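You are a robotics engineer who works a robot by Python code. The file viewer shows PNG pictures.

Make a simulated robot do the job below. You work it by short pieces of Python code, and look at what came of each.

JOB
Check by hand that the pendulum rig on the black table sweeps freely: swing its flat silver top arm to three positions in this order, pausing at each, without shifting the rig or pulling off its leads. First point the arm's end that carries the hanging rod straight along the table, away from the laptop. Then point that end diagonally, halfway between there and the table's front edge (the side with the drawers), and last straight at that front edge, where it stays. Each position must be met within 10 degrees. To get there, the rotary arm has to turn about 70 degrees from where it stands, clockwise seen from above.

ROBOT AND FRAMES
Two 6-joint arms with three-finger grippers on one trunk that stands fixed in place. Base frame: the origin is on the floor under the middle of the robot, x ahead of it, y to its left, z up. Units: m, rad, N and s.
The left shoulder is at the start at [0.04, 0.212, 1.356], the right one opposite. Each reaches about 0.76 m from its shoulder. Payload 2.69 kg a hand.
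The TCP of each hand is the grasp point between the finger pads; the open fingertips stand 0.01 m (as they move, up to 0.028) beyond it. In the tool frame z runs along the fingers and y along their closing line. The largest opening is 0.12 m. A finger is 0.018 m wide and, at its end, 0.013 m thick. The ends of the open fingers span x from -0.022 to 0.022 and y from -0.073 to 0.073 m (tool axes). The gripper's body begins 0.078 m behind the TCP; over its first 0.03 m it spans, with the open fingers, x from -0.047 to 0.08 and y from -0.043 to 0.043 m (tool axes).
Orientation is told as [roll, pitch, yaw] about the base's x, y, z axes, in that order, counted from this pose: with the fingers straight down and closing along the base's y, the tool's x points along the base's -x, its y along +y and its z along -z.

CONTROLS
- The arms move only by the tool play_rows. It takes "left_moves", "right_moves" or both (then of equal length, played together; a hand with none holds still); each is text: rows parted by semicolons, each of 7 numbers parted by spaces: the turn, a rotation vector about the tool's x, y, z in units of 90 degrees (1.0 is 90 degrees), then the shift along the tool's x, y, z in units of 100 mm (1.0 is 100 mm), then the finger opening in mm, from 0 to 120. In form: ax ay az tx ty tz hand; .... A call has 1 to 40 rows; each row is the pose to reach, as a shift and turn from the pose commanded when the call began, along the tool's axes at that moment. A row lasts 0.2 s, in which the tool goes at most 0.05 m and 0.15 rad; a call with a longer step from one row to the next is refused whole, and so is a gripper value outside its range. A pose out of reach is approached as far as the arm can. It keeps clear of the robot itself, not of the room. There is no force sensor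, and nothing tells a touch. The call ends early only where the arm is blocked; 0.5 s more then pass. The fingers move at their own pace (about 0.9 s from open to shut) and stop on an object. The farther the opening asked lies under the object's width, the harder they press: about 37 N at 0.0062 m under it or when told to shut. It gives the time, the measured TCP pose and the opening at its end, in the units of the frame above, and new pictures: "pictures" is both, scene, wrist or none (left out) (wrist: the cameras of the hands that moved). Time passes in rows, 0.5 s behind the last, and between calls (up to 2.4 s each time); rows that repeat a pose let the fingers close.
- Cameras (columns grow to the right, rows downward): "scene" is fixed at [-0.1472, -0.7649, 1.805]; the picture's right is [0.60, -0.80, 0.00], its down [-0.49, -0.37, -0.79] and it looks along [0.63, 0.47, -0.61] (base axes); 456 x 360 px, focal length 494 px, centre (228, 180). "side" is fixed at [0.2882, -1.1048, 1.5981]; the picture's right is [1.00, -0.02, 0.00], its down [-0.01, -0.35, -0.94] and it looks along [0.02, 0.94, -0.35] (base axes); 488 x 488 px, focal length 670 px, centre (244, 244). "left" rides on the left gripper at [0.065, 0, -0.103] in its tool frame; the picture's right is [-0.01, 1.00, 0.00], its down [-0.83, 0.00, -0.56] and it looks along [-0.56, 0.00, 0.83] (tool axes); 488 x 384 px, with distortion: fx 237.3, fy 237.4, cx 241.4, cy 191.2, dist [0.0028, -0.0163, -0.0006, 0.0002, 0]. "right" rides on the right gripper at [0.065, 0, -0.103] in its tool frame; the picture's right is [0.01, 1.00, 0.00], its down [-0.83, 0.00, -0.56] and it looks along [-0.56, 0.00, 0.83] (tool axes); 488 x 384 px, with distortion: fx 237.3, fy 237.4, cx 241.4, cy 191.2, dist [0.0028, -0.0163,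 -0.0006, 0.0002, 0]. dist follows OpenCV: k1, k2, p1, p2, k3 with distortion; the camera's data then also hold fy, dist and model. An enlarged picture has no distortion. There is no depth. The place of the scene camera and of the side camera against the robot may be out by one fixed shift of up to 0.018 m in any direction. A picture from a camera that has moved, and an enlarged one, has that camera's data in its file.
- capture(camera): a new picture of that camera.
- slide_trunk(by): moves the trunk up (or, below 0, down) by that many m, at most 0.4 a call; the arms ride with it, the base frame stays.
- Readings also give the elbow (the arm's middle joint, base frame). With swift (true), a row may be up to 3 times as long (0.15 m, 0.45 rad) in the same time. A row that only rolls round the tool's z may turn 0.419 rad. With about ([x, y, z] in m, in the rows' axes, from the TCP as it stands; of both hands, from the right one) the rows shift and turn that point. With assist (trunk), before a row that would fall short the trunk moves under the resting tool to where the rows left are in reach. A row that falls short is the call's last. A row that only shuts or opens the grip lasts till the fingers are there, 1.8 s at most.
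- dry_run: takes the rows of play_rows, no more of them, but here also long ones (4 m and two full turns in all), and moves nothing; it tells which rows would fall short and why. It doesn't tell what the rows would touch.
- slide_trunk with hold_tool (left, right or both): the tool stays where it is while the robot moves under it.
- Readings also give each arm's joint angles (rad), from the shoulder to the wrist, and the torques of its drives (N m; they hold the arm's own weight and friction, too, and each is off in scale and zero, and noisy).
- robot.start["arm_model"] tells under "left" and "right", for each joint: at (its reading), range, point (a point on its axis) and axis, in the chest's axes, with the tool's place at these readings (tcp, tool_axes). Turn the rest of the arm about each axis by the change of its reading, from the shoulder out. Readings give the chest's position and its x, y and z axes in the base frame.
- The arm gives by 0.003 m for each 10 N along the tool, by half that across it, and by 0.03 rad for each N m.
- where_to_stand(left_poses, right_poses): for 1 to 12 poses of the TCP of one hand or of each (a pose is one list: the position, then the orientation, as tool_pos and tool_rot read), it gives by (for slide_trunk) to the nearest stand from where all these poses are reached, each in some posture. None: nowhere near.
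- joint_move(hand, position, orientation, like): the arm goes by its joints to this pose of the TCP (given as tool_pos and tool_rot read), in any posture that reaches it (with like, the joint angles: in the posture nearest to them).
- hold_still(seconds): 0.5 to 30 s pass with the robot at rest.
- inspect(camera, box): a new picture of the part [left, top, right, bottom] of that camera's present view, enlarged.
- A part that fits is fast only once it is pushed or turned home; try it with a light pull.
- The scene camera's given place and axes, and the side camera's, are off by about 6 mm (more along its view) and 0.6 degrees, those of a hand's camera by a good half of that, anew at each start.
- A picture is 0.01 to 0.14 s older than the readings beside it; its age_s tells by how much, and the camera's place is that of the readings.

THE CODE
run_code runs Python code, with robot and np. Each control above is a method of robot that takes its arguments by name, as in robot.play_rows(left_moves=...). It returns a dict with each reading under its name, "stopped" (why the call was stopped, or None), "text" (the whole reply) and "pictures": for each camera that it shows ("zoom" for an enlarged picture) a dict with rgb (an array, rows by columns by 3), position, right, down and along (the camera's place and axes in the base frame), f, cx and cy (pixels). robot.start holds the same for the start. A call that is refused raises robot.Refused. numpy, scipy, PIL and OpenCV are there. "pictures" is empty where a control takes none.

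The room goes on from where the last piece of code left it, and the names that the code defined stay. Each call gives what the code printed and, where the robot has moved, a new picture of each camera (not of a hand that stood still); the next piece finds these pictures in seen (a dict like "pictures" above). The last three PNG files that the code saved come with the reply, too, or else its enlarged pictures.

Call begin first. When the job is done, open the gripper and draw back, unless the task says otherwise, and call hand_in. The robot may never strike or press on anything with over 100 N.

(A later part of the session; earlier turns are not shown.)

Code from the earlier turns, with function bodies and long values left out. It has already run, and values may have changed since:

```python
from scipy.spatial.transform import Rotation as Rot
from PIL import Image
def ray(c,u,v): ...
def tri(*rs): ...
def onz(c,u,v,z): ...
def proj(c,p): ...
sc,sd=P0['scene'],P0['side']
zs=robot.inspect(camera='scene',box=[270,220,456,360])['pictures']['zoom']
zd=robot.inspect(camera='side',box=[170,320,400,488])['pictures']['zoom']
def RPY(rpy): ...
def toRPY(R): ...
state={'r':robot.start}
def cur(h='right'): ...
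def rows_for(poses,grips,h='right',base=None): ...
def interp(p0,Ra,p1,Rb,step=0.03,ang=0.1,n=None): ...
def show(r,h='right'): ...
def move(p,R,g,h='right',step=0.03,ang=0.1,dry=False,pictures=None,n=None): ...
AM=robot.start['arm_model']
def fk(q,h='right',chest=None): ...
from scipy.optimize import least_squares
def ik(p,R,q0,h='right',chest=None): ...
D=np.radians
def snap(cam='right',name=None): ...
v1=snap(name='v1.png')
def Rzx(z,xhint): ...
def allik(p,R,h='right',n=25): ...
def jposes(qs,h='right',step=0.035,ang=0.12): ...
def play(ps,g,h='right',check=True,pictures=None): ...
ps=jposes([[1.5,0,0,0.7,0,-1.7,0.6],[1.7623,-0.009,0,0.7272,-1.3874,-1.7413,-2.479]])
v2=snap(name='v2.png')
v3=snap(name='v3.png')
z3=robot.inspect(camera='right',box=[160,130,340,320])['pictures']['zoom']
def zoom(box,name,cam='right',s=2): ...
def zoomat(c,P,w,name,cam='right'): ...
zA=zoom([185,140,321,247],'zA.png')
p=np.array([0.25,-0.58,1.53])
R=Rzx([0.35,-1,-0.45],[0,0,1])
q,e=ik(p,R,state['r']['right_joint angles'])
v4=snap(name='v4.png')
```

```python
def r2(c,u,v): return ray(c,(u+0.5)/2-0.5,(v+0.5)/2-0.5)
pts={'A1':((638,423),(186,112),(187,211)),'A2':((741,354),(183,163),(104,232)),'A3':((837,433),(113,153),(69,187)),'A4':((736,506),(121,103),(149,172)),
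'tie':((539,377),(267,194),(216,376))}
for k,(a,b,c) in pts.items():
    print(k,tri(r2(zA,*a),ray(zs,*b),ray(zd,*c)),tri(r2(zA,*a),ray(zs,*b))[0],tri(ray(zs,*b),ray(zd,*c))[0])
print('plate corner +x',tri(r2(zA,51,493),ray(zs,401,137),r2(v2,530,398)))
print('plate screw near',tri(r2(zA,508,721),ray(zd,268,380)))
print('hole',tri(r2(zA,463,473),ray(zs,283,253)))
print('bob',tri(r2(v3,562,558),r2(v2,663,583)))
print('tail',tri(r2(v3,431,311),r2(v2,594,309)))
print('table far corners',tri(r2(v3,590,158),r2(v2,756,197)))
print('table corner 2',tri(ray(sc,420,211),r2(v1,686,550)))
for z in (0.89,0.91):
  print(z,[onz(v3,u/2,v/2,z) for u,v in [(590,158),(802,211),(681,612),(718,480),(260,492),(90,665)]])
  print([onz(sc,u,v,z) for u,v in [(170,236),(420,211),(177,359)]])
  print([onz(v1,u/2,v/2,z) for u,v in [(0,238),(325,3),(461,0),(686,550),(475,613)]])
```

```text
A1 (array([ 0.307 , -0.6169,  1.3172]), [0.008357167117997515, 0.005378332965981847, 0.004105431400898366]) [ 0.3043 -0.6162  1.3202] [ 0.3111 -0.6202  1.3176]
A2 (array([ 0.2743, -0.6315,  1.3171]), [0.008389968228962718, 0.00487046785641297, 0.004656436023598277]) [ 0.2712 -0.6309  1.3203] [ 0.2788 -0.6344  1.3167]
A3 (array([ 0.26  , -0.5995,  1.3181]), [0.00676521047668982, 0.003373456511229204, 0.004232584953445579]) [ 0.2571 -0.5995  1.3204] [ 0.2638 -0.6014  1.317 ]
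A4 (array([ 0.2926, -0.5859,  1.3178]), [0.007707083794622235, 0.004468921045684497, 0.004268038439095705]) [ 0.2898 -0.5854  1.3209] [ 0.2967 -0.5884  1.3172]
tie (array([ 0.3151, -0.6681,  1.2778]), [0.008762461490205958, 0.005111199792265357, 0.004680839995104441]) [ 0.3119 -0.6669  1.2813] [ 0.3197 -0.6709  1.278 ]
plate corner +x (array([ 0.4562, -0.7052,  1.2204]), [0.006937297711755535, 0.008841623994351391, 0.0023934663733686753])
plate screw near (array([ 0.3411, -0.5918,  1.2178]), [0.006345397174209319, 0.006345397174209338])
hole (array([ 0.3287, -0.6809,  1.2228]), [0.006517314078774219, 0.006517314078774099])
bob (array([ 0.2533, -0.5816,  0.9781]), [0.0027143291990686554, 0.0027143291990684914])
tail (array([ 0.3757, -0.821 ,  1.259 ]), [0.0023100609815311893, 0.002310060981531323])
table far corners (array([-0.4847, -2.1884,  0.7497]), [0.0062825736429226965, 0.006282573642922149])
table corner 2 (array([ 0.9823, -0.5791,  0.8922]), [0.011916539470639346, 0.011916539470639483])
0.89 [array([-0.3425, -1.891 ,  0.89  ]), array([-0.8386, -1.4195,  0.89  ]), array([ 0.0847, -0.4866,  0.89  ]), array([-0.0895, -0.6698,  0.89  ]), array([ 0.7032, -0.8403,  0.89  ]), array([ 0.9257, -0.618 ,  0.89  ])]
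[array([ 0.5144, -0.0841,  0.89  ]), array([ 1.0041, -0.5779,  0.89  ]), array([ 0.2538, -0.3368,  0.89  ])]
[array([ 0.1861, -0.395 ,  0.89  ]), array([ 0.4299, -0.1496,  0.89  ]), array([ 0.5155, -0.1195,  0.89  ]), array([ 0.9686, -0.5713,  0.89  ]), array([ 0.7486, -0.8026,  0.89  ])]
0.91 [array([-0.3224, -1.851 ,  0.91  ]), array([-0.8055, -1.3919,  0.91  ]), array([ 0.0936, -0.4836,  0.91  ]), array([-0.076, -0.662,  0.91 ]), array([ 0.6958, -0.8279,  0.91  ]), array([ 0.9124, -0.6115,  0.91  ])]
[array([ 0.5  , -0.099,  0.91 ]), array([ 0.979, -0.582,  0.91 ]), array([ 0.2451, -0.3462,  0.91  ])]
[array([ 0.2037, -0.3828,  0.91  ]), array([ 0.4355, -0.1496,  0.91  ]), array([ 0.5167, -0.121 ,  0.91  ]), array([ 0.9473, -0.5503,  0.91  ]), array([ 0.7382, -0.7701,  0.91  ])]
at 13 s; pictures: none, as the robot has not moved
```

```python
zs2=zoom([290,245,380,325],'zs2.png','scene')
zs3=zoom([360,270,456,355],'zs3.png','scene')
zd2=zoom([185,330,295,440],'zd2.png','side')
print('lever base',tri(ray(zs,156,192),ray(zd,86,265)),'lever top corner',tri(ray(zs,153,203),ray(zd,68,265)),'lever end',tri(ray(zs,149,234),ray(zd,68,334)))
```

```text
lever base (array([ 0.2709, -0.6258,  1.2962]), [0.00015870683738189947, 0.00015870683738190415]) lever top corner (array([ 0.2635, -0.6277,  1.2969]), [0.0008124739274938274, 0.0008124739274939097]) lever end (array([ 0.2643, -0.6291,  1.2682]), [0.0011834484520203005, 0.0011834484520202645])
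at 13 s; pictures: zs2.png, zs3.png, zd2.png
```

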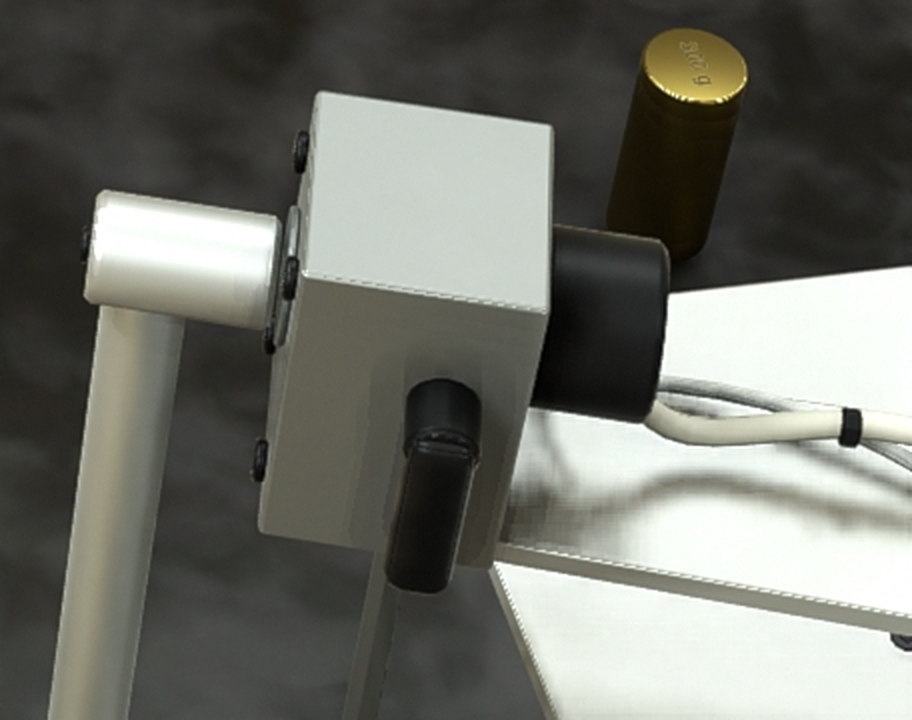

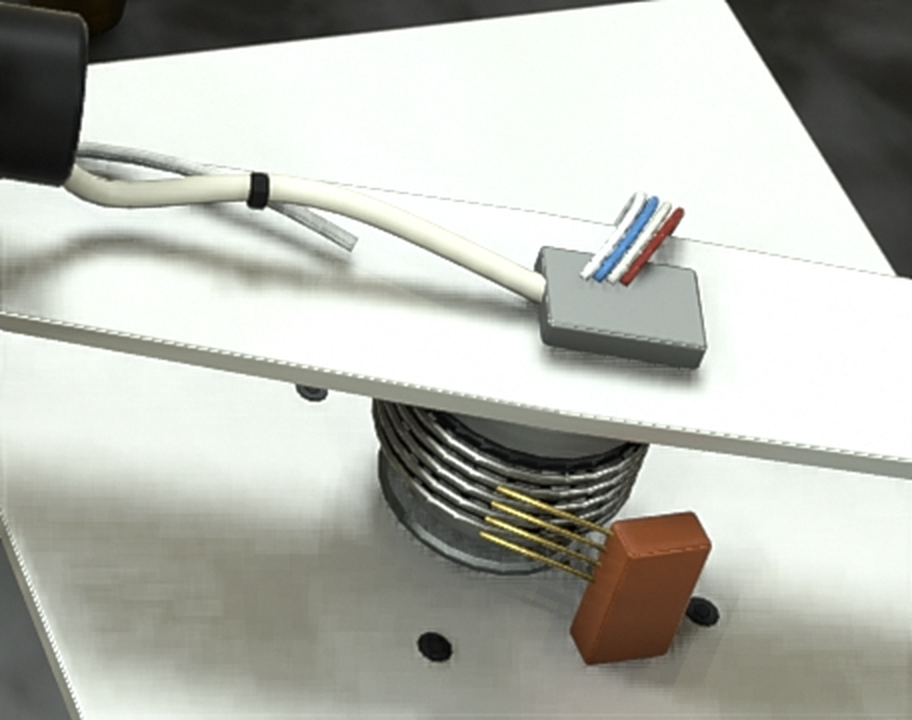

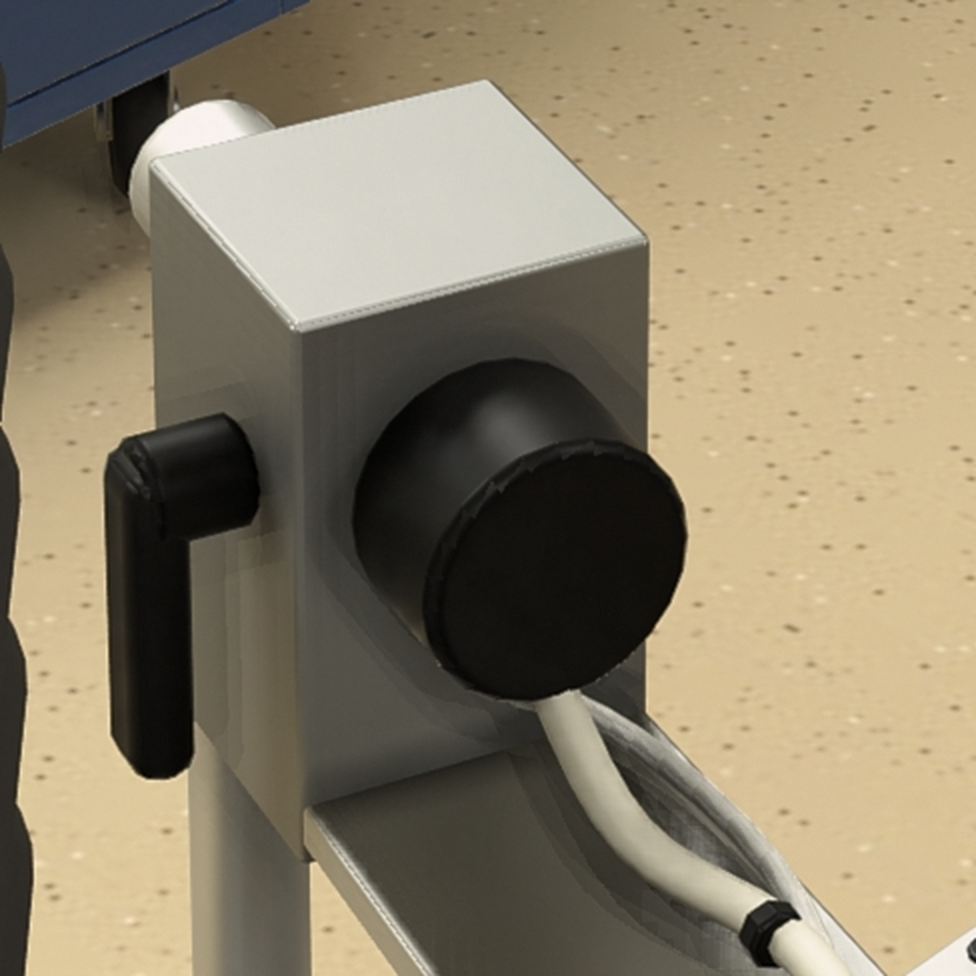

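```python
p=np.array([0.44,0.30,1.02]);R=RPY(D([0,0,-105]))
q,e=ik(p,R,state['r']['left_joint angles'],'left');print(q,e,fk(q,'left')[2][[3,5]])
ps=jposes([[1.45,0.05,0,0.45,0,-1.9,0.2],q],'left')
print(np.array([a for a,_ in ps])[::3])
r=play(ps,120,'left')
l1=snap('left','l1.png')
```

```text
[ 0.5669  0.2945  0.      1.4952  0.3124 -2.0071 -1.8438] 0.0211943555698934 [[0.2135 0.2972 1.1365]
 [0.4361 0.3104 1.2265]]
[[0.5586 0.2185 1.2654]
 [0.5692 0.2395 1.18  ]
 [0.5655 0.2512 1.1473]
 [0.5563 0.2632 1.1161]
 [0.5419 0.275  1.0869]
 [0.5225 0.2858 1.0603]
 [0.4986 0.2948 1.0368]
 [0.4707 0.3017 1.0167]]
t 18.7 pos [0.45, 0.3047, 1.0052] rot deg [   3.7   -0.6 -105.1] gap 0.1202 
 q [0.567, 0.291, 0.0, 1.496, 0.309, -2.007, -1.845] elbow [0.2132, 0.2962, 1.1348] tau [11.33, 2.28, 0.23, 4.3, -0.05, 0.12, -0.05] chest [0.0001, 0.0005, 1.358] stopped None
at 19 s; pictures: scene, left, side, l1.png
```

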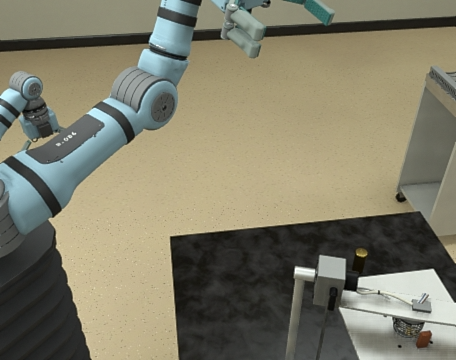

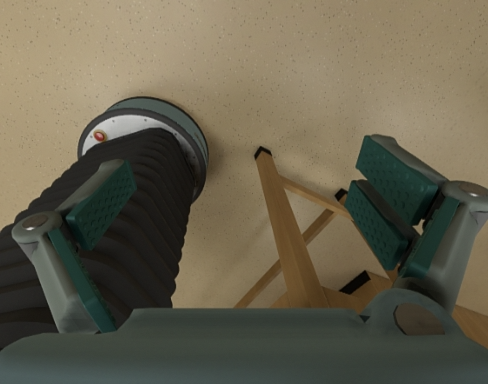

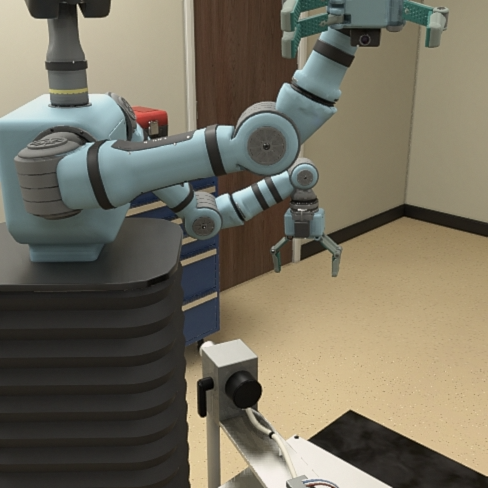

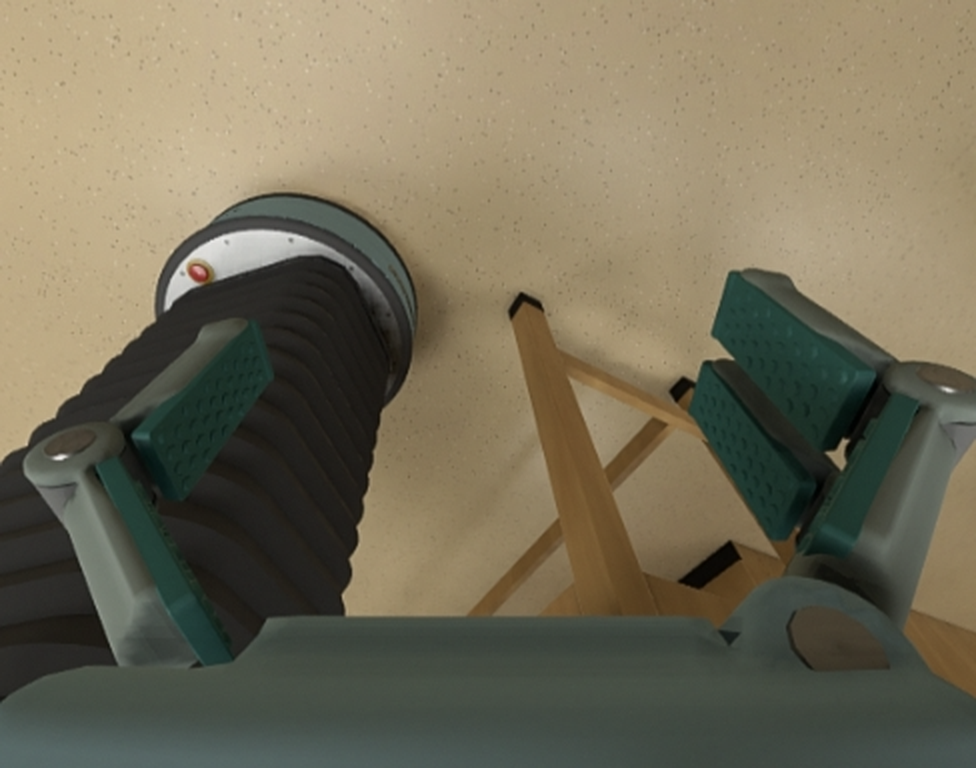

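```python
p=np.array([0.45,0.19,1.06]);a=D(-105);t=D(45)
z=[np.cos(a)*np.sin(t),np.sin(a)*np.sin(t),-np.cos(t)]
R=Rzx(z,[-np.cos(a),-np.sin(a),0])
q,e=ik(p,R,state['r']['left_joint angles'],'left');print(q,e,fk(q,'left')[2][[3,5]])
ps=jposes([q],'left')
r=play(ps,120,'left')
l1=snap('left')
Image.fromarray(l1['rgb'][::-1,::-1]).resize((976,768),Image.LANCZOS).save('l1.png')
```

```text
[ 0.755   0.3074  0.      1.0572  1.064  -2.0071 -1.6695] 0.010266349691458232 [[0.2515 0.3013 1.1738]
 [0.4855 0.3442 1.2089]]
t 20.5 pos [0.453, 0.1901, 1.0536] rot deg [   2.1  -45.8 -104.7] gap 0.1202 
 q [0.757, 0.309, 0.0, 1.049, 1.061, -2.005, -1.672] elbow [0.2511, 0.3017, 1.1756] tau [12.35, 2.39, 0.21, 3.84, 0.98, 0.1, -0.09] chest [0.0002, 0.0003, 1.358] stopped None
at 20 s; pictures: scene, left, side, l1.png
```

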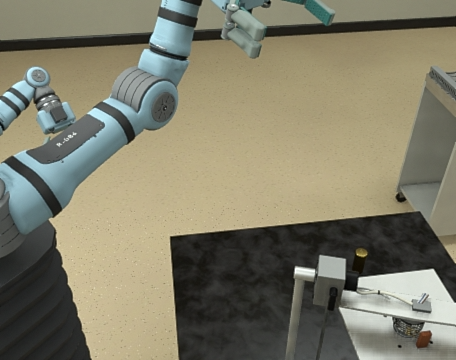

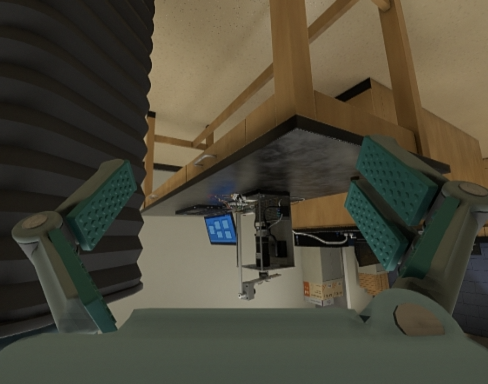

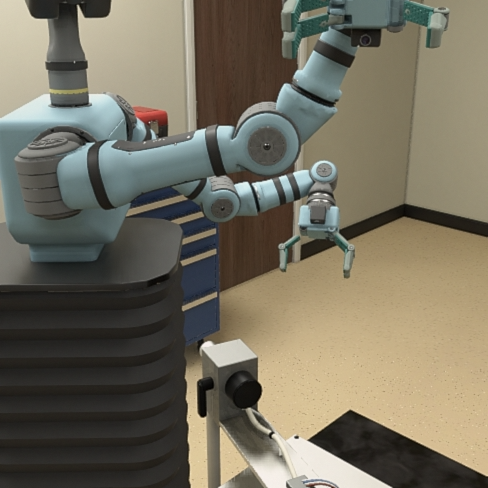

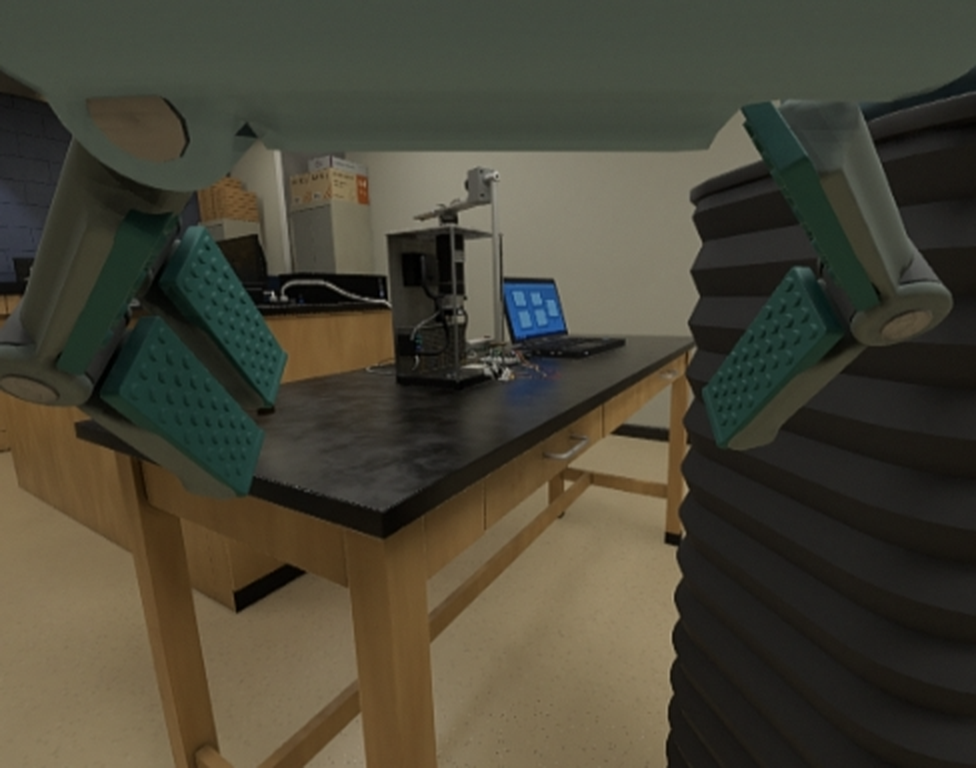

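```python
zl=zoom([205,185,305,310],None,'left')
Image.fromarray(zl['rgb'][::-1,::-1]).resize((976,770),Image.LANCZOS).save('zl.png')
for z in (1.255,1.262):
    o=lambda u,v:(lambda o,d:o+d*(z-o[2])/d[2])(*r2(zA,u,v))
    a1,a2,b1,b2=o(196,134),o(618,540),o(275,97),o(610,380)
    print(z,a1,a2,b1,b2,np.degrees(np.arctan2(*(a2-a1)[1::-1])),np.degrees(np.arctan2(*(b2-b1)[1::-1])))
for z in (1.222,1.226):
    o=lambda u,v:(lambda o,d:o+d*(z-o[2])/d[2])(*r2(zA,u,v))
    print('holes',o(344,416),o(463,473),'corners',o(51,493),o(355,154),o(773,326),o(516,741))
o=lambda u,v:onz(zs3,(u+.5)/2-.5,(v+.5)/2-.5,1.222)
print('scene holes',o(312,390),o(435,646),o(703,610))
def hp(C,phi,r,z,lean,tilt):
    er=np.array([np.cos(phi),np.sin(phi),0]);et=np.array([np.sin(phi),-np.cos(phi),0])
    R=np.c_[er,et,[0,0,-1]]
    # lean>0: wrist outward ; tilt>0: wrist toward CCW side
    R=R@Rot.from_euler('y',-lean).as_matrix()@Rot.from_euler('x',-tilt).as_matrix()
    return np.array([C[0],C[1],z])+r*er,R
C=np.array([0.333,-0.718])
for ph in (45,68,90,115,135):
    for lean,tilt in [(0,15),(0,20),(0,25),(5,20),(10,10),(10,15),(10,5),(15,0),(15,5),(15,10)]:
        p,R=hp(C,D(ph),0.062,1.272,D(lean),D(tilt))
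        q,e=ik(p,R,[1.3,0.9,0,0.6,0,-1.7,0.5])
        if e<1e-3: print(ph,lean,tilt,q.round(2),fk(q)[2][3].round(3),fk(q)[2][5].round(3))
```

```text
1.255 [ 0.3837 -0.8125  1.255 ] [ 0.2966 -0.6188  1.255 ] [ 0.3537 -0.8249  1.255 ] [ 0.2805 -0.6747  1.255 ] 114.19718228597173 115.99407186457275
1.262 [ 0.3844 -0.8047  1.262 ] [ 0.2988 -0.6144  1.262 ] [ 0.3549 -0.8169  1.262 ] [ 0.283  -0.6693  1.262 ] 114.1971822859717 115.99407186457277
holes [ 0.3564 -0.706   1.222 ] [ 0.3253 -0.675   1.222 ] corners [ 0.4509 -0.6978  1.222 ] [ 0.3257 -0.8249  1.222 ] [ 0.2081 -0.7094  1.222 ] [ 0.3352 -0.5823  1.222 ]
holes [ 0.357  -0.7028  1.226 ] [ 0.3262 -0.6721  1.226 ] corners [ 0.4507 -0.6948  1.226 ] [ 0.3266 -0.8206  1.226 ] [ 0.2101 -0.7063  1.226 ] [ 0.336  -0.5803  1.226 ]
scene holes [ 0.3354 -0.6845  1.222 ] [ 0.3006 -0.7193  1.222 ] [ 0.3324 -0.7512  1.222 ]
45 0 15 [ 1.64  0.95  0.    0.44 -0.02 -1.8   1.4 ] [ 0.209 -0.449  1.398] [ 0.336 -0.634  1.485]
45 0 20 [ 1.35  1.02  0.    0.8   0.26 -1.89  1.51] [ 0.196 -0.462  1.352] [ 0.324 -0.621  1.479]
45 0 25 [ 1.15  1.1   0.    1.    0.48 -1.87  1.64] [ 0.172 -0.473  1.329] [ 0.311 -0.608  1.472]
45 5 20 [ 1.34  0.99  0.    0.83  0.18 -1.9   1.49] [ 0.203 -0.457  1.348] [ 0.336 -0.608  1.478]
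45 10 15 [ 1.53  0.9   0.    0.59 -0.11 -1.85  1.4 ] [ 0.224 -0.44   1.378] [ 0.363 -0.608  1.482]
68 0 15 [ 1.42  1.06  0.    0.72  0.31 -1.98  1.08] [ 0.187 -0.467  1.364] [ 0.303 -0.639  1.485]
68 0 20 [ 1.21  1.15  0.    0.92  0.6  -1.96  1.21] [ 0.162 -0.479  1.342] [ 0.286 -0.632  1.479]
68 0 25 [ 0.97  1.28  0.    1.07  0.9  -1.85  1.36] [ 0.126 -0.492  1.333] [ 0.27  -0.626  1.472]
68 5 20 [ 1.13  1.16  0.    1.02  0.6  -1.96  1.25] [ 0.158 -0.48   1.333] [ 0.293 -0.616  1.478]
68 10 5 [ 1.6   0.91  0.    0.51 -0.14 -1.93  0.98] [ 0.219 -0.443  1.392] [ 0.353 -0.618  1.488]
68 15 0 [ 1.79  0.84  0.    0.21 -0.41 -1.79  1.  ] [ 0.226 -0.429  1.428] [ 0.377 -0.607  1.485]
68 15 5 [ 1.46  0.91  0.    0.7  -0.11 -1.99  0.99] [ 0.222 -0.443  1.366] [ 0.36  -0.601  1.484]
90 0 20 [ 1.23  1.22  0.    0.84  0.72 -2.01  0.81] [ 0.145 -0.487  1.35 ] [ 0.257 -0.656  1.479]
90 0 25 [ 1.    1.34  0.    0.94  1.05 -1.89  0.92] [ 0.112 -0.497  1.344] [ 0.24  -0.656  1.472]
90 5 20 [ 1.03  1.28  0.    1.01  0.89 -1.95  0.91] [ 0.125 -0.493  1.34 ] [ 0.258 -0.638  1.478]
90 10 15 [ 1.05  1.23  0.    1.07  0.73 -2.01  0.9 ] [ 0.137 -0.488  1.334] [ 0.275 -0.619  1.481]
115 0 15 [ 1.9   1.09  0.    0.21 -0.03 -1.92  0.05] [ 0.158 -0.472  1.428] [ 0.255 -0.685  1.485]
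115 0 20 [ 1.9   1.13  0.    0.21  0.06 -1.92  0.04] [ 0.149 -0.477  1.425] [ 0.238 -0.693  1.479]
115 0 25 [ 1.81  1.18  0.    0.28  0.23 -1.95  0.06] [ 0.143 -0.482  1.412] [ 0.222 -0.701  1.472]
115 10 15 [ 1.06  1.32  0.    0.95  0.88 -2.01  0.41] [ 0.117 -0.496  1.346] [ 0.239 -0.652  1.482]
115 15 10 [ 0.84  1.4   0.    1.12  1.   -1.93  0.54] [ 0.097 -0.5    1.345] [ 0.248 -0.627  1.482]
135 15 5 [ 0.97  1.36  0.    1.    0.88 -1.99  0.07] [ 0.105 -0.499  1.347] [ 0.235 -0.648  1.484]
135 15 10 [ 1.    1.38  0.    0.93  0.94 -1.97  0.03] [ 0.101 -0.5    1.351] [ 0.222 -0.661  1.482]
at 20 s; pictures: zl.png
```

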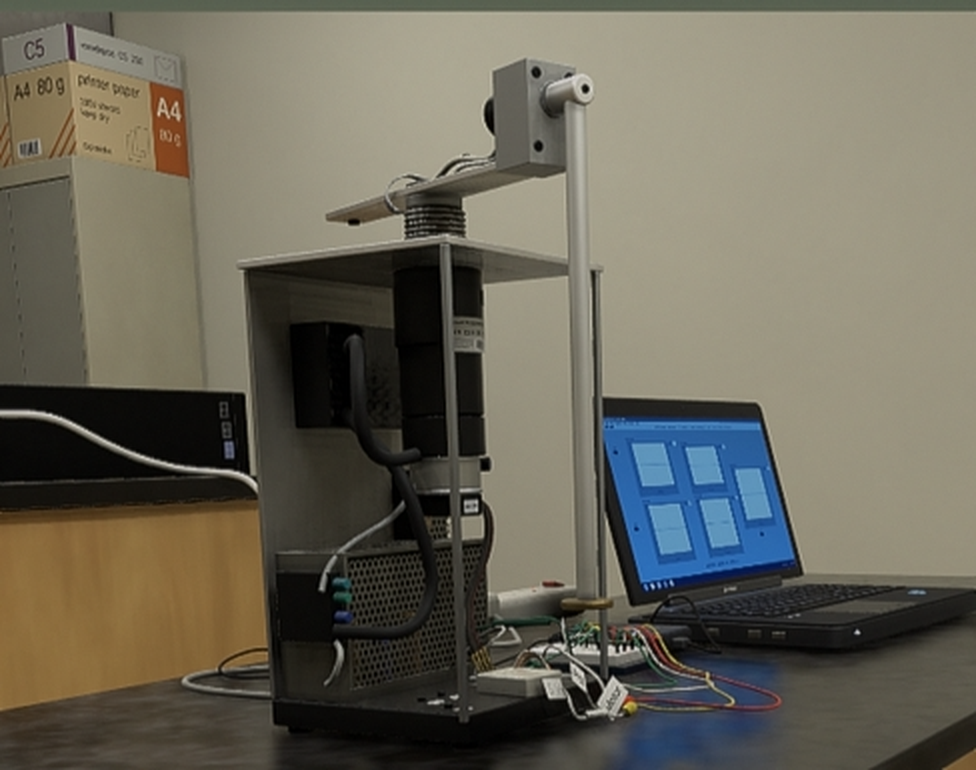

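```python
r=robot.slide_trunk(by=0.012);state['r']=r;show(r)
C=np.array([0.328,-0.709])
for ph in (43,68,90,115,137):
    print('--',ph)
    for lean in (0,10,20,30,40):
      for tilt in (0,5,10,15,20,25):
        p,R=hp(C,D(ph),0.127+0.02*np.sin(D(lean)),1.33,D(lean),D(tilt))
        q,e=ik(p,R,[1.3,0.9,0,0.6,0,-1.7,0.5])
        if e<1e-3 and q[3]>0.3 and q[5]>-1.98: print(ph,lean,tilt,q.round(2),fk(q)[2][3].round(3),fk(q)[2][5].round(3))
```

```text
t 21.4 pos [0.4015, -0.4505, 1.5701] rot deg [ 0. 74. 76.] gap 0.1199 
 q [1.679, 0.073, 0.0, 1.026, -1.611, -1.89, -2.686] elbow [0.3259, -0.234, 1.4249] tau [12.96, 0.46, -0.26, 1.77, -0.44, 1.43, -0.25] chest [0.0005, -0.0, 1.3677] stopped None
-- 43
43 0 15 [ 1.79  0.78  0.    0.41 -0.17 -1.86  1.53] [ 0.237 -0.418  1.44 ] [ 0.382 -0.581  1.543]
43 10 15 [ 1.77  0.71  0.    0.39 -0.34 -1.85  1.52] [ 0.253 -0.403  1.44 ] [ 0.412 -0.553  1.54 ]
43 20 15 [ 1.78  0.64  0.    0.32 -0.52 -1.81  1.52] [ 0.265 -0.386  1.443] [ 0.44  -0.526  1.53 ]
43 20 20 [ 1.53  0.67  0.    0.76 -0.38 -1.96  1.45] [ 0.27  -0.395  1.386] [ 0.426 -0.514  1.525]
43 30 20 [ 1.51  0.6   0.    0.73 -0.57 -1.92  1.41] [ 0.283 -0.378  1.381] [ 0.453 -0.49   1.509]
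43 30 25 [ 1.38  0.63  0.    0.96 -0.49 -1.96  1.38] [ 0.278 -0.385  1.35 ] [ 0.438 -0.479  1.503]
43 40 20 [ 1.48  0.54  0.    0.69 -0.74 -1.88  1.38] [ 0.293 -0.363  1.374] [ 0.476 -0.468  1.489]
43 40 25 [ 1.35  0.57  0.    0.93 -0.67 -1.91  1.32] [ 0.287 -0.37   1.342] [ 0.461 -0.458  1.483]
-- 68
-- 90
-- 115
-- 137
at 21 s; pictures: scene, right, left, side
```

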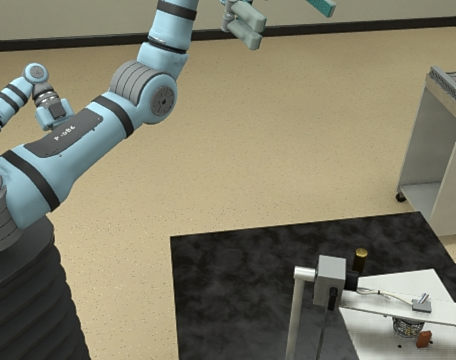

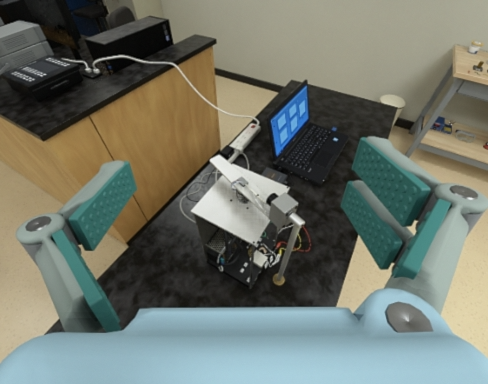

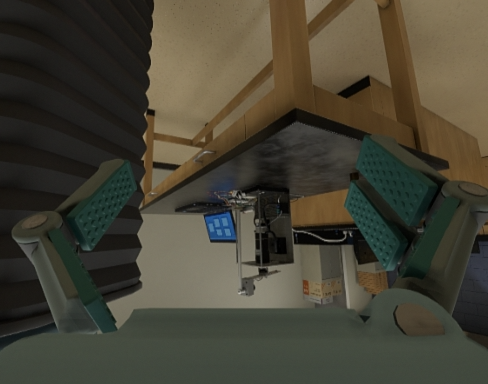

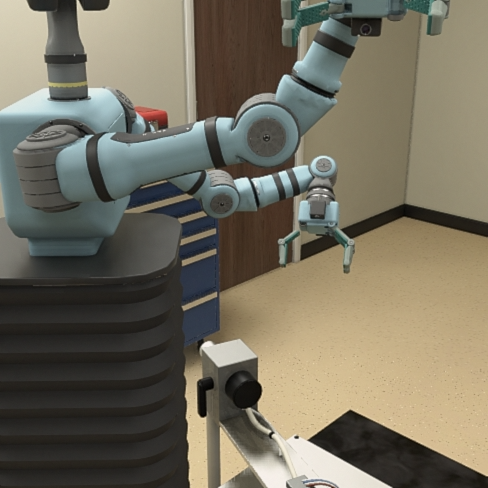

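```python
import time
S=np.array([0.0397,-0.2121,0.0001])+np.array(state['r']['chest position'])
m=AM['right']
# analytic wrist-position IK (2 shoulder joints + elbow) via small LSQ, then wrist bend angle
def bend(p,zdir,q0=(1.3,0.9,0.8)):
    W=p-0.2204*zdir
    d=np.linalg.norm(W-S)
    if d>0.531: return None
    def f(x): return fk([x[0],x[1],0,x[2],0,0,0])[2][5]-W
    s=least_squares(f,q0,bounds=([-1.15,-0.4,0.15],[2.96,2.56,2.51]),xtol=1e-5,ftol=1e-5)
    if np.linalg.norm(s.fun)>1e-3: return None
    pts=fk([s.x[0],s.x[1],0,s.x[2],0,0,0])[2]
    fa=pts[5]-pts[4];fa/=np.linalg.norm(fa)
    return np.arccos(fa@zdir)
t0=time.time()
for rr,zz in ((0.125,1.33),(0.06,1.272)):
  for ph in (45,68,90,115,135):
    print('r',rr,'phi',ph,' cols tilt -20..50')
    for lean in (-20,-10,0,10,20,30,45,60):
        row=[]
        for tilt in (-20,-10,0,5,10,15,20,30,40,50):
            p,R=hp(C,D(ph),rr,zz,D(lean),D(tilt));b=bend(p,R[:,2])
            row.append('  -  ' if b is None else '%4.2f%s'%(b,'*' if b<1.99 else ' '))
        print('%4d'%lean,' '.join(row))
print(time.time()-t0)
```

```text
r 0.125 phi 45  cols tilt -20..50
 -20   -     -     -     -     -     -   1.97* 1.84* 1.44*   -  
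 -10   -     -     -     -     -   1.92* 2.00  1.95* 1.73*   -  
   0   -     -     -     -     -   1.94* 2.02  2.01  1.88* 1.59*
  10   -     -     -     -     -   1.94* 2.02  2.04  1.96* 1.77*
  20   -     -     -     -     -   1.93* 2.01  2.04  1.99  1.86*
  30   -     -     -     -     -   1.91* 1.97* 2.01  1.98* 1.89*
  45   -     -     -     -     -   1.86* 1.91* 1.93* 1.92* 1.86*
  60   -     -     -     -     -   1.80* 1.83* 1.83* 1.81* 1.78*
r 0.125 phi 68  cols tilt -20..50
 -20   -     -     -     -     -   2.17  2.15  1.81*   -     -  
 -10   -     -     -     -   2.19  2.22  2.18  1.87*   -     -  
   0   -     -     -   2.20  2.26  2.26  2.22  1.95*   -     -  
  10   -     -   2.19  2.26  2.29  2.28  2.24  2.02    -     -  
  20   -     -   2.23  2.27  2.29  2.29  2.26  2.08    -     -  
  30   -   2.11  2.23  2.26  2.27  2.28  2.26  2.12    -     -  
  45   -   2.12  2.17  2.18  2.20  2.20  2.20  2.13  1.84*   -  
  60   -   2.04  2.05  2.06  2.07  2.07  2.08  2.06  1.91*   -  
r 0.125 phi 90  cols tilt -20..50
 -20   -     -     -     -     -   2.32  2.32  2.01    -     -  
 -10   -     -     -   2.37  2.39  2.37  2.28    -     -     -  
   0   -   2.33  2.43  2.44  2.41  2.34  2.20    -     -     -  
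  10 2.33  2.43  2.47  2.45  2.39  2.28  2.06    -     -     -  
  20 2.39  2.45  2.47  2.44  2.36  2.21    -     -     -     -  
  30 2.38  2.44  2.45  2.41  2.32  2.12    -     -     -     -  
  45 2.31  2.37  2.39  2.36  2.26  1.92*   -     -     -     -  
  60 2.19  2.24  2.28  2.27  2.20    -     -     -     -     -  
r 0.125 phi 115  cols tilt -20..50
 -20   -     -     -     -     -     -     -     -   2.31    -  
 -10 2.40  2.44  2.47  2.48  2.48  2.47  2.44  2.28    -     -  
   0 2.52  2.55  2.54  2.51  2.45  2.36  2.19    -     -     -  
  10 2.56  2.56  2.46  2.34    -     -     -     -     -     -  
  20 2.56  2.49    -     -     -     -     -     -     -     -  
  30 2.52  2.26    -     -     -     -     -     -     -     -  
  45 2.37    -     -     -     -     -     -     -     -     -  
  60   -     -     -     -     -     -     -     -     -     -  
r 0.125 phi 135  cols tilt -20..50
 -20 2.33    -     -     -     -     -     -     -     -     -  
 -10 2.48  2.47  2.43  2.40    -     -     -     -     -     -  
   0 2.54  2.53  2.51  2.49  2.47  2.45  2.43  2.39    -     -  
  10 2.49  2.39    -     -     -     -     -     -     -     -  
  20   -     -     -     -     -     -     -     -     -     -  
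  30   -     -     -     -     -     -     -     -     -     -  
  45   -     -     -     -     -     -     -     -     -     -  
  60   -     -     -     -     -     -     -     -     -     -  
r 0.06 phi 45  cols tilt -20..50
 -20   -     -     -     -     -     -   1.82*   -     -     -  
 -10   -     -     -     -     -   1.88* 1.88* 1.53*   -     -  
   0   -     -     -     -     -   1.92* 1.93* 1.73*   -     -  
  10   -     -     -     -     -   1.95* 1.96* 1.85*   -     -  
  20   -     -     -     -   1.86* 1.95* 1.98* 1.92* 1.69*   -  
  30   -     -     -     -   1.86* 1.94* 1.97* 1.94* 1.81*   -  
  45   -     -     -     -   1.83* 1.89* 1.92* 1.92* 1.85* 1.68*
  60   -     -     -     -   1.77* 1.81* 1.83* 1.84* 1.80* 1.71*
r 0.06 phi 68  cols tilt -20..50
 -20   -     -     -     -     -     -     -   1.56*   -     -  
 -10   -     -     -     -     -   1.96* 1.95*   -     -     -  
   0   -     -     -     -   2.01  2.02  1.94*   -     -     -  
  10   -     -     -   2.04  2.07  2.03  1.93*   -     -     -  
  20   -     -   2.04  2.09  2.09  2.04  1.94*   -     -     -  
  30   -     -   2.07  2.09  2.09  2.05  1.95*   -     -     -  
  45   -   1.97* 2.05  2.06  2.06  2.03  1.97*   -     -     -  
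  60   -   1.93* 1.96* 1.97* 1.97* 1.96* 1.93* 1.75*   -     -  
r 0.06 phi 90  cols tilt -20..50
 -20   -     -     -     -     -     -     -     -   1.61*   -  
 -10   -     -     -     -     -     -   2.01  1.83*   -     -  
   0   -     -     -   2.06  2.09  2.06  1.96*   -     -     -  
  10   -   2.04  2.15  2.14  2.08  1.95*   -     -     -     -  
  20 2.05  2.16  2.16  2.10  1.97*   -     -     -     -     -  
  30 2.12  2.18  2.13  2.03  1.74*   -     -     -     -     -  
  45 2.12  2.14  2.06  1.91*   -     -     -     -     -     -  
  60 2.04  2.06  2.00  1.87*   -     -     -     -     -     -  
r 0.06 phi 115  cols tilt -20..50
 -20   -     -     -     -     -     -     -     -     -     -  
 -10   -     -     -     -     -     -     -     -     -     -  
   0   -     -   2.08  2.10  2.10  2.09  2.07  2.00  1.85*   -  
  10 2.19  2.20  2.16  2.10  2.02  1.86*   -     -     -     -  
  20 2.22  2.16  1.88*   -     -     -     -     -     -     -  
  30 2.17  1.90*   -     -     -     -     -     -     -     -  
  45 1.99    -     -     -     -     -     -     -     -     -  
  60   -     -     -     -     -     -     -     -     -     -  
r 0.06 phi 135  cols tilt -20..50
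 -20   -     -     -     -     -     -     -     -     -     -  
 -10   -     -     -     -     -     -     -     -     -     -  
   0 2.16  2.13    -     -     -     -     -     -     -     -  
  10 2.20  2.16  2.11  2.08  2.06  2.05  2.04    -     -     -  
  20 2.02    -     -     -     -     -     -     -   1.72*   -  
  30   -     -     -     -     -     -     -     -     -     -  
  45   -     -     -     -     -     -     -     -     -     -  
  60   -     -     -     -     -     -     -     -     -     -  
5.691266775131226
at 21 s; pictures: none, as the robot has not moved
```

```python
for rr,zz in ((0.125,1.33),(0.06,1.272)):
  for ph,lean,tilt in [(45,0,15),(45,0,20),(45,10,20),(68,0,5),(68,0,10),(90,0,0),(90,0,5),(115,0,0),(115,5,0),(135,0,0),(135,5,0)]:
    p,R=hp(C,D(ph),rr,zz,D(lean),D(tilt))
    for s in allik(p,R,n=14): print(rr,ph,lean,tilt,s.round(2),fk(s)[2][3].round(3))
```

```text
0.125 45 0 15 [ 1.72  0.8   0.    0.53 -0.11 -1.94  1.5 ] [ 0.238 -0.422  1.425]
0.125 45 0 15 [-0.76  2.34  0.    0.52 -0.58  1.4  -1.46] [ 0.201 -0.422  1.497]
0.125 45 0 15 [-0.76  2.34  0.    0.53  2.56 -1.4   1.69] [ 0.201 -0.422  1.497]
0.125 45 0 20 [-0.55  2.29  0.    0.84 -0.79  1.22 -1.29] [ 0.165 -0.432  1.518]
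0.125 45 0 20 [-0.55  2.29  0.    0.84  2.35 -1.22  1.85] [ 0.165 -0.432  1.518]
0.125 45 10 20 [-0.61  2.37  0.    0.85  2.25 -1.24  1.9 ] [ 0.183 -0.417  1.523]
0.125 45 10 20 [-0.61  2.37  0.    0.85 -0.89  1.24 -1.24] [ 0.183 -0.417  1.523]
0.125 68 0 5 [-0.63  2.3   0.    0.64 -0.62  1.56 -1.83] [ 0.178 -0.431  1.509]
0.125 68 0 5 [-0.63  2.3   0.    0.64  2.52 -1.56  1.31] [ 0.178 -0.431  1.509]
0.125 68 0 10 [-0.45  2.24  0.    0.87 -0.76  1.43 -1.72] [ 0.144 -0.442  1.52 ]
0.125 68 0 10 [-0.44  2.24  0.    0.87  2.38 -1.43  1.43] [ 0.144 -0.442  1.52 ]
0.125 90 0 0 [-0.39  2.21  0.    0.89  2.31 -1.62  1.04] [ 0.133 -0.447  1.52 ]
0.125 90 0 0 [-0.39  2.21  0.    0.89 -0.83  1.62 -2.1 ] [ 0.133 -0.447  1.52 ]
0.125 90 0 5 [-0.25  2.15  0.    1.01  2.23 -1.57  1.11] [ 0.107 -0.457  1.516]
0.125 115 0 0 [-0.05  2.04  0.    1.08  2.01 -1.74  0.69] [ 0.075 -0.474  1.499]
0.125 115 0 0 [-0.05  2.04  0.    1.08 -1.13  1.74 -2.45] [ 0.075 -0.473  1.499]
0.125 115 5 0 [ 0.1   1.98  0.    1.23  1.86 -1.74  0.8 ] [ 0.056 -0.481  1.486]
0.125 115 5 0 [ 0.1   1.98  0.    1.23 -1.28  1.74 -2.34] [ 0.056 -0.481  1.487]
0.125 135 0 0 [ 0.12  1.94  0.    1.04 -1.31  1.86 -2.87] [ 0.055 -0.485  1.476]
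0.125 135 0 0 [ 0.12  1.94  0.    1.04  1.83 -1.86  0.27] [ 0.055 -0.486  1.476]
0.125 135 5 0 [ 0.37  1.82  0.    1.19  1.63 -1.93  0.36] [ 0.04  -0.496  1.446]
0.125 135 5 0 [ 0.37  1.82  0.    1.19 -1.51  1.93 -2.78] [ 0.04  -0.496  1.446]
0.06 45 0 15 [-0.65  2.15  0.    0.7  -0.76  1.25 -1.48] [ 0.158 -0.458  1.478]
0.06 45 0 15 [ 1.41  1.    0.    0.7   0.19 -1.92  1.47] [ 0.202 -0.458  1.37 ]
0.06 45 0 15 [-0.65  2.15  0.    0.7   2.38 -1.25  1.66] [ 0.158 -0.458  1.478]
0.06 45 0 20 [ 1.2   1.07  0.    0.94 -2.72  1.93 -1.54] [ 0.181 -0.47   1.343]
0.06 45 0 20 [-0.44  2.07  0.    0.94 -1.01  1.15 -1.31] [ 0.124 -0.47   1.483]
0.06 45 0 20 [ 1.2   1.07  0.    0.94  0.42 -1.93  1.6 ] [ 0.181 -0.47   1.343]
0.06 45 0 20 [-0.44  2.07  0.    0.94  2.13 -1.15  1.83] [ 0.124 -0.47   1.483]
0.06 45 10 20 [ 1.19  1.    0.    1.    0.22 -1.96  1.54] [ 0.197 -0.459  1.335]
0.06 45 10 20 [-0.5   2.14  0.    1.    2.01 -1.15  1.93] [ 0.14  -0.459  1.493]
0.06 45 10 20 [-0.5   2.14  0.    1.   -1.13  1.15 -1.21] [ 0.14  -0.459  1.493]
0.06 68 0 10 [-0.63  2.12  0.    0.65  2.44 -1.38  1.2 ] [ 0.152 -0.462  1.474]
0.06 68 0 10 [-0.63  2.12  0.    0.65 -0.7   1.38 -1.94] [ 0.153 -0.462  1.474]
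0.06 68 0 10 [ 1.47  1.02  0.    0.64  0.2  -2.01  1.04] [ 0.195 -0.462  1.381]
0.06 90 0 5 [-0.7   2.12  0.    0.54  2.49 -1.52  0.75] [ 0.159 -0.462  1.467]
0.06 90 0 5 [-0.7   2.12  0.    0.54 -0.65  1.53 -2.39] [ 0.16  -0.462  1.467]
0.06 115 0 0 [-0.71  2.11  0.    0.5  -0.71  1.6  -2.86] [ 0.16  -0.463  1.464]
0.06 115 5 0 [-0.41  2.04  0.    0.82  2.15 -1.48  0.48] [ 0.119 -0.473  1.478]
0.06 115 5 0 [-0.42  2.04  0.    0.82 -0.99  1.48 -2.66] [ 0.119 -0.473  1.478]
0.06 135 0 0 [2.01 1.03 0.   0.03 2.76 1.83 2.84] [ 0.166 -0.463  1.457]
0.06 135 5 0 [-0.34  1.99  0.    0.78  2.1  -1.52  0.08] [ 0.106 -0.48   1.47 ]
at 21 s; pictures: none, as the robot has not moved
```

```python
qc=np.array(state['r']['right_joint angles'])
for z,lean in ((1.40,0),(1.42,0),(1.42,10),(1.45,10),(1.45,20),(1.47,25)):
    p,R=hp(C,D(115),0.13,z,D(lean),0)
    q,e=ik(p,R,[0,2.1,0,1,-1.1,1.7,-2.45]);print(z,lean,q.round(2),round(e,4))
p,R=hp(C,D(115),0.13,1.42,D(5),0)
qh,e=ik(p,R,[0,2.1,0,1,-1.1,1.7,-2.45]);print(qh,e)
def clear(q):
    p,R,pts=fk(q)
    segs=[(pts[1],pts[3],0.07),(pts[3],pts[5],0.06),(pts[5],p-0.08*R[:,2],0.085),(p-0.08*R[:,2],p+0.01*R[:,2],0.075)]
    best=9
    for a,b,rad in segs:
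        for t in np.linspace(0,1,9):
            x=a+(b-a)*t
            dr=max(0,np.linalg.norm(x[:2]-C)-0.17);dz=max(0,x[2]-1.322)
            best=min(best,np.hypot(dr,dz)-rad)
    return best
W=[qc,np.array([1.5,0.9,0,1.2,-1.5,-0.9,-2.6]),np.array([1.0,1.7,0,1.2,-1.4,0.2,-2.5]),np.array([0.4,2.15,0,1.1,-1.25,1.1,-2.45]),qh]
for a,b in zip(W[:-1],W[1:]):
    print('seg')
    for t in np.linspace(0,1,5):
        q=a+(b-a)*t;p,R,pts=fk(q);print(p.round(3),'elbow',pts[3].round(3),'wrist',pts[5].round(3),'clear %.3f'%clear(q))
```

```text
1.4 0 [-0.19  2.23  0.    0.8  -0.94  1.85 -2.62] 0.0
1.42 0 [-0.27  2.28  0.    0.65 -0.89  1.91 -2.7 ] 0.0
1.42 10 [ 0.02  2.23  0.    1.06 -1.11  1.76 -2.46] 0.0
1.45 10 [-0.07  2.31  0.    0.88 -1.02  1.81 -2.57] 0.0
1.45 20 [ 0.15  2.26  0.    1.21 -1.22  1.7  -2.37] 0.0
1.47 25 [ 0.19  2.3   0.    1.26 -1.25  1.66 -2.34] 0.0
[-0.1068  2.2537  0.      0.8826 -0.9993  1.8196 -2.5672] 8.226983024088632e-14
seg
[ 0.402 -0.45   1.571] elbow [ 0.328 -0.233  1.427] wrist [ 0.453 -0.244  1.632] clear 0.187
[ 0.371 -0.54   1.601] elbow [ 0.32  -0.293  1.413] wrist [ 0.441 -0.331  1.618] clear 0.193
[ 0.326 -0.611  1.636] elbow [ 0.299 -0.349  1.4  ] wrist [ 0.41  -0.41   1.605] clear 0.137
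[ 0.273 -0.66   1.677] elbow [ 0.266 -0.399  1.39 ] wrist [ 0.365 -0.477  1.595] clear 0.091
[ 0.221 -0.685  1.72 ] elbow [ 0.224 -0.442  1.383] wrist [ 0.309 -0.53   1.59 ] clear 0.062
seg
[ 0.221 -0.685  1.72 ] elbow [ 0.224 -0.442  1.383] wrist [ 0.309 -0.53   1.59 ] clear 0.062
[ 0.221 -0.7    1.742] elbow [ 0.176 -0.473  1.369] wrist [ 0.267 -0.573  1.568] clear 0.050
[ 0.231 -0.703  1.757] elbow [ 0.123 -0.494  1.369] wrist [ 0.219 -0.603  1.562] clear 0.065
[ 0.248 -0.699  1.761] elbow [ 0.071 -0.504  1.384] wrist [ 0.17  -0.617  1.572] clear 0.100
[ 0.265 -0.691  1.752] elbow [ 0.023 -0.503  1.412] wrist [ 0.126 -0.614  1.598] clear 0.147
seg
[ 0.265 -0.691  1.752] elbow [ 0.023 -0.503  1.412] wrist [ 0.126 -0.614  1.598] clear 0.147
[ 0.304 -0.691  1.708] elbow [ 0.006 -0.497  1.435] wrist [ 0.123 -0.611  1.611] clear 0.174
[ 0.328 -0.687  1.659] elbow [-0.004 -0.487  1.463] wrist [ 0.127 -0.602  1.629] clear 0.199
[ 0.336 -0.678  1.611] elbow [-0.005 -0.474  1.495] wrist [ 0.138 -0.588  1.65 ] clear 0.212
[ 0.33  -0.663  1.568] elbow [ 0.003 -0.457  1.526] wrist [ 0.159 -0.569  1.671] clear 0.167
seg
[ 0.33  -0.663  1.568] elbow [ 0.003 -0.457  1.526] wrist [ 0.159 -0.569  1.671] clear 0.167
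[ 0.325 -0.653  1.517] elbow [ 0.022 -0.453  1.536] wrist [ 0.185 -0.571  1.667] clear 0.113
[ 0.312 -0.637  1.474] elbow [ 0.042 -0.449  1.543] wrist [ 0.212 -0.573  1.66 ] clear 0.069
[ 0.294 -0.616  1.442] elbow [ 0.064 -0.444  1.547] wrist [ 0.238 -0.574  1.651] clear 0.035
[ 0.273 -0.591  1.42 ] elbow [ 0.087 -0.439  1.549] wrist [ 0.265 -0.574  1.64 ] clear 0.013
at 21 s; pictures: none, as the robot has not moved
```

```python
p,R=hp(C,D(115),0.14,1.45,D(12),0)
qh,e=ik(p,R,[0,2.1,0,1,-1.1,1.7,-2.45]);print(qh,e)
W=[qc,np.array([2.1,0.5,0,1.1,-1.55,-1.4,-2.6]),np.array([2.3,1.1,0,1.15,-1.5,-0.8,-2.6]),np.array([1.7,1.95,0,1.15,-1.4,-0.5,-2.55]),np.array([0.7,2.15,0,1.1,-1.25,0.7,-2.5]),qh]
for a,b in zip(W[:-1],W[1:]):
    qs=[a+(b-a)*t for t in np.linspace(0,1,11)]
    print('min clear %.3f'%min(clear(q) for q in qs),'end',fk(b)[0],fk(b)[2][3],fk(b)[2][5])
def jm(q,h='right'):
    p,R,_=fk(q,h)
    r=robot.joint_move(hand=h,position=[float(x) for x in p],orientation=[float(x) for x in toRPY(R)],like=[float(x) for x in q]);state['r']=r;show(r,h)
    return np.abs(np.array(r[h+'_joint angles'])-q).max()
for q in W[1:3]:
    d=jm(q);print('dev',d)
    if d>0.15: break
```

```text
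[ 0.0332  2.2953  0.      1.0363 -1.0738  1.784  -2.47  ] 1.4042553516079665e-13
min clear 0.187 end [ 0.1582 -0.617   1.7373] [ 0.2482 -0.3526  1.5216] [ 0.2479 -0.4163  1.7535]
min clear 0.142 end [-0.1457 -0.7193  1.6979] [ 0.1209 -0.4733  1.4771] [ 0.0247 -0.5828  1.6684]
min clear 0.116 end [-0.2954 -0.6487  1.7312] [-0.0709 -0.4844  1.3813] [-0.1427 -0.5985  1.5804]
min clear 0.224 end [ 0.2545 -0.6731  1.7319] [-0.0419 -0.4574  1.5083] [ 0.0643 -0.5688  1.693 ]
min clear 0.043 end [ 0.2688 -0.5821  1.45  ] [ 0.0615 -0.4316  1.5628] [ 0.2495 -0.5406  1.6656]
t 22.6 pos [0.1565, -0.6171, 1.7385] rot deg [-81.5  58.4 -16.6] gap 0.1199 
 q [2.108, 0.497, 0.0, 1.093, -1.552, -1.403, -2.602] elbow [0.2474, -0.3518, 1.5221] tau [7.53, -2.86, 0.02, 0.22, 0.13, 1.71, -0.29] chest [0.0001, 0.0002, 1.3675] stopped None
dev 0.008000000000000007
t 24.0 pos [-0.1465, -0.7185, 1.6982] rot deg [-104.6   57.3  -63.5] gap 0.1199 
 q [2.299, 1.103, 0.0, 1.157, -1.485, -0.798, -2.611] elbow [0.1209, -0.472, 1.4727] tau [0.29, -8.51, -0.03, -0.19, 0.23, 1.61, -0.29] chest [0.001, 0.0004, 1.3675] stopped None
dev 0.014999999999999902
at 24 s; pictures: scene, right, side
```

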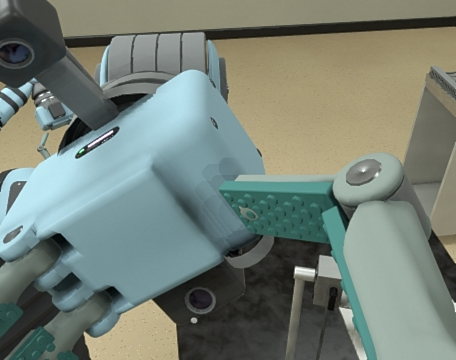

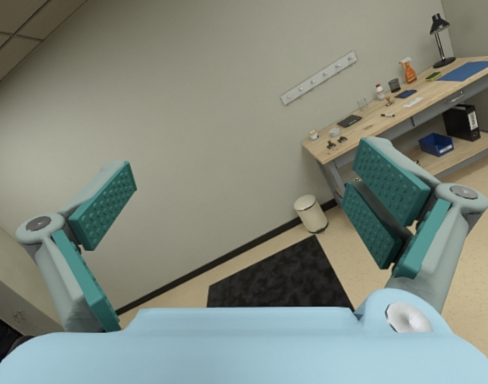

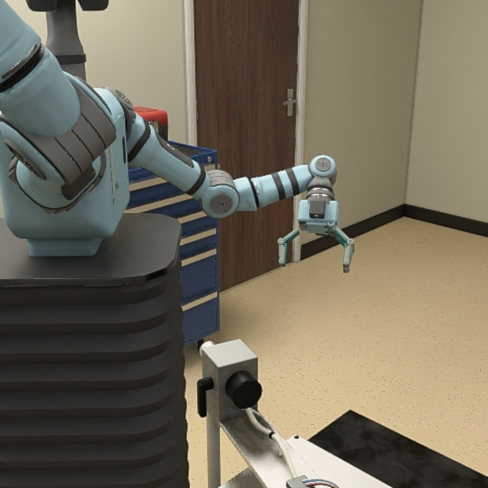

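```python
def camd(q):
    p,R,pts=fk(q);c=sc['position']
    return min(np.linalg.norm(pts[5]+(p-pts[5])*t-c) for t in np.linspace(0,1.05,8))
qc=np.array(state['r']['right_joint angles'])
W=[qc,np.array([1.95,1.1,0,1.3,-1.5,-0.5,-2.6]),np.array([1.95,1.15,0,1.3,-1.5,0.7,-2.6]),np.array([1.35,1.95,0,1.25,-1.4,0.9,-2.55]),np.array([0.6,2.2,0,1.15,-1.25,1.2,-2.5]),qh]
for a,b in zip(W[:-1],W[1:]):
    qs=[a+(b-a)*t for t in np.linspace(0,1,11)]
    print('min clear %.3f'%min(clear(q) for q in qs),'cam',np.round([camd(q) for q in qs[::2]],2),'end',fk(b)[0],fk(b)[2][3],fk(b)[2][5])
```

```text
min clear 0.103 cam [0.11 0.09 0.09 0.1  0.13 0.16] end [-0.021  -0.6539  1.8112] [ 0.1539 -0.4729  1.4426] [ 0.1097 -0.5536  1.6647]
min clear 0.101 cam [0.16 0.2  0.25 0.3  0.33 0.35] end [ 0.1661 -0.5363  1.8649] [ 0.1417 -0.4792  1.4377] [ 0.0936 -0.5619  1.6583]
min clear 0.096 cam [0.35 0.33 0.31 0.29 0.28 0.26] end [ 0.1311 -0.6557  1.7417] [-0.059  -0.484   1.4184] [-0.048  -0.5784  1.6393]
min clear 0.214 cam [0.26 0.27 0.28 0.29 0.31 0.34] end [ 0.2757 -0.6414  1.6151] [-0.0338 -0.4487  1.5256] [ 0.0959 -0.548   1.702 ]
min clear 0.043 cam [0.34 0.37 0.39 0.42 0.45 0.48] end [ 0.2693 -0.5817  1.4498] [ 0.062  -0.4312  1.5626] [ 0.25   -0.5402  1.6654]
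at 24 s; pictures: none, as the robot has not moved
```

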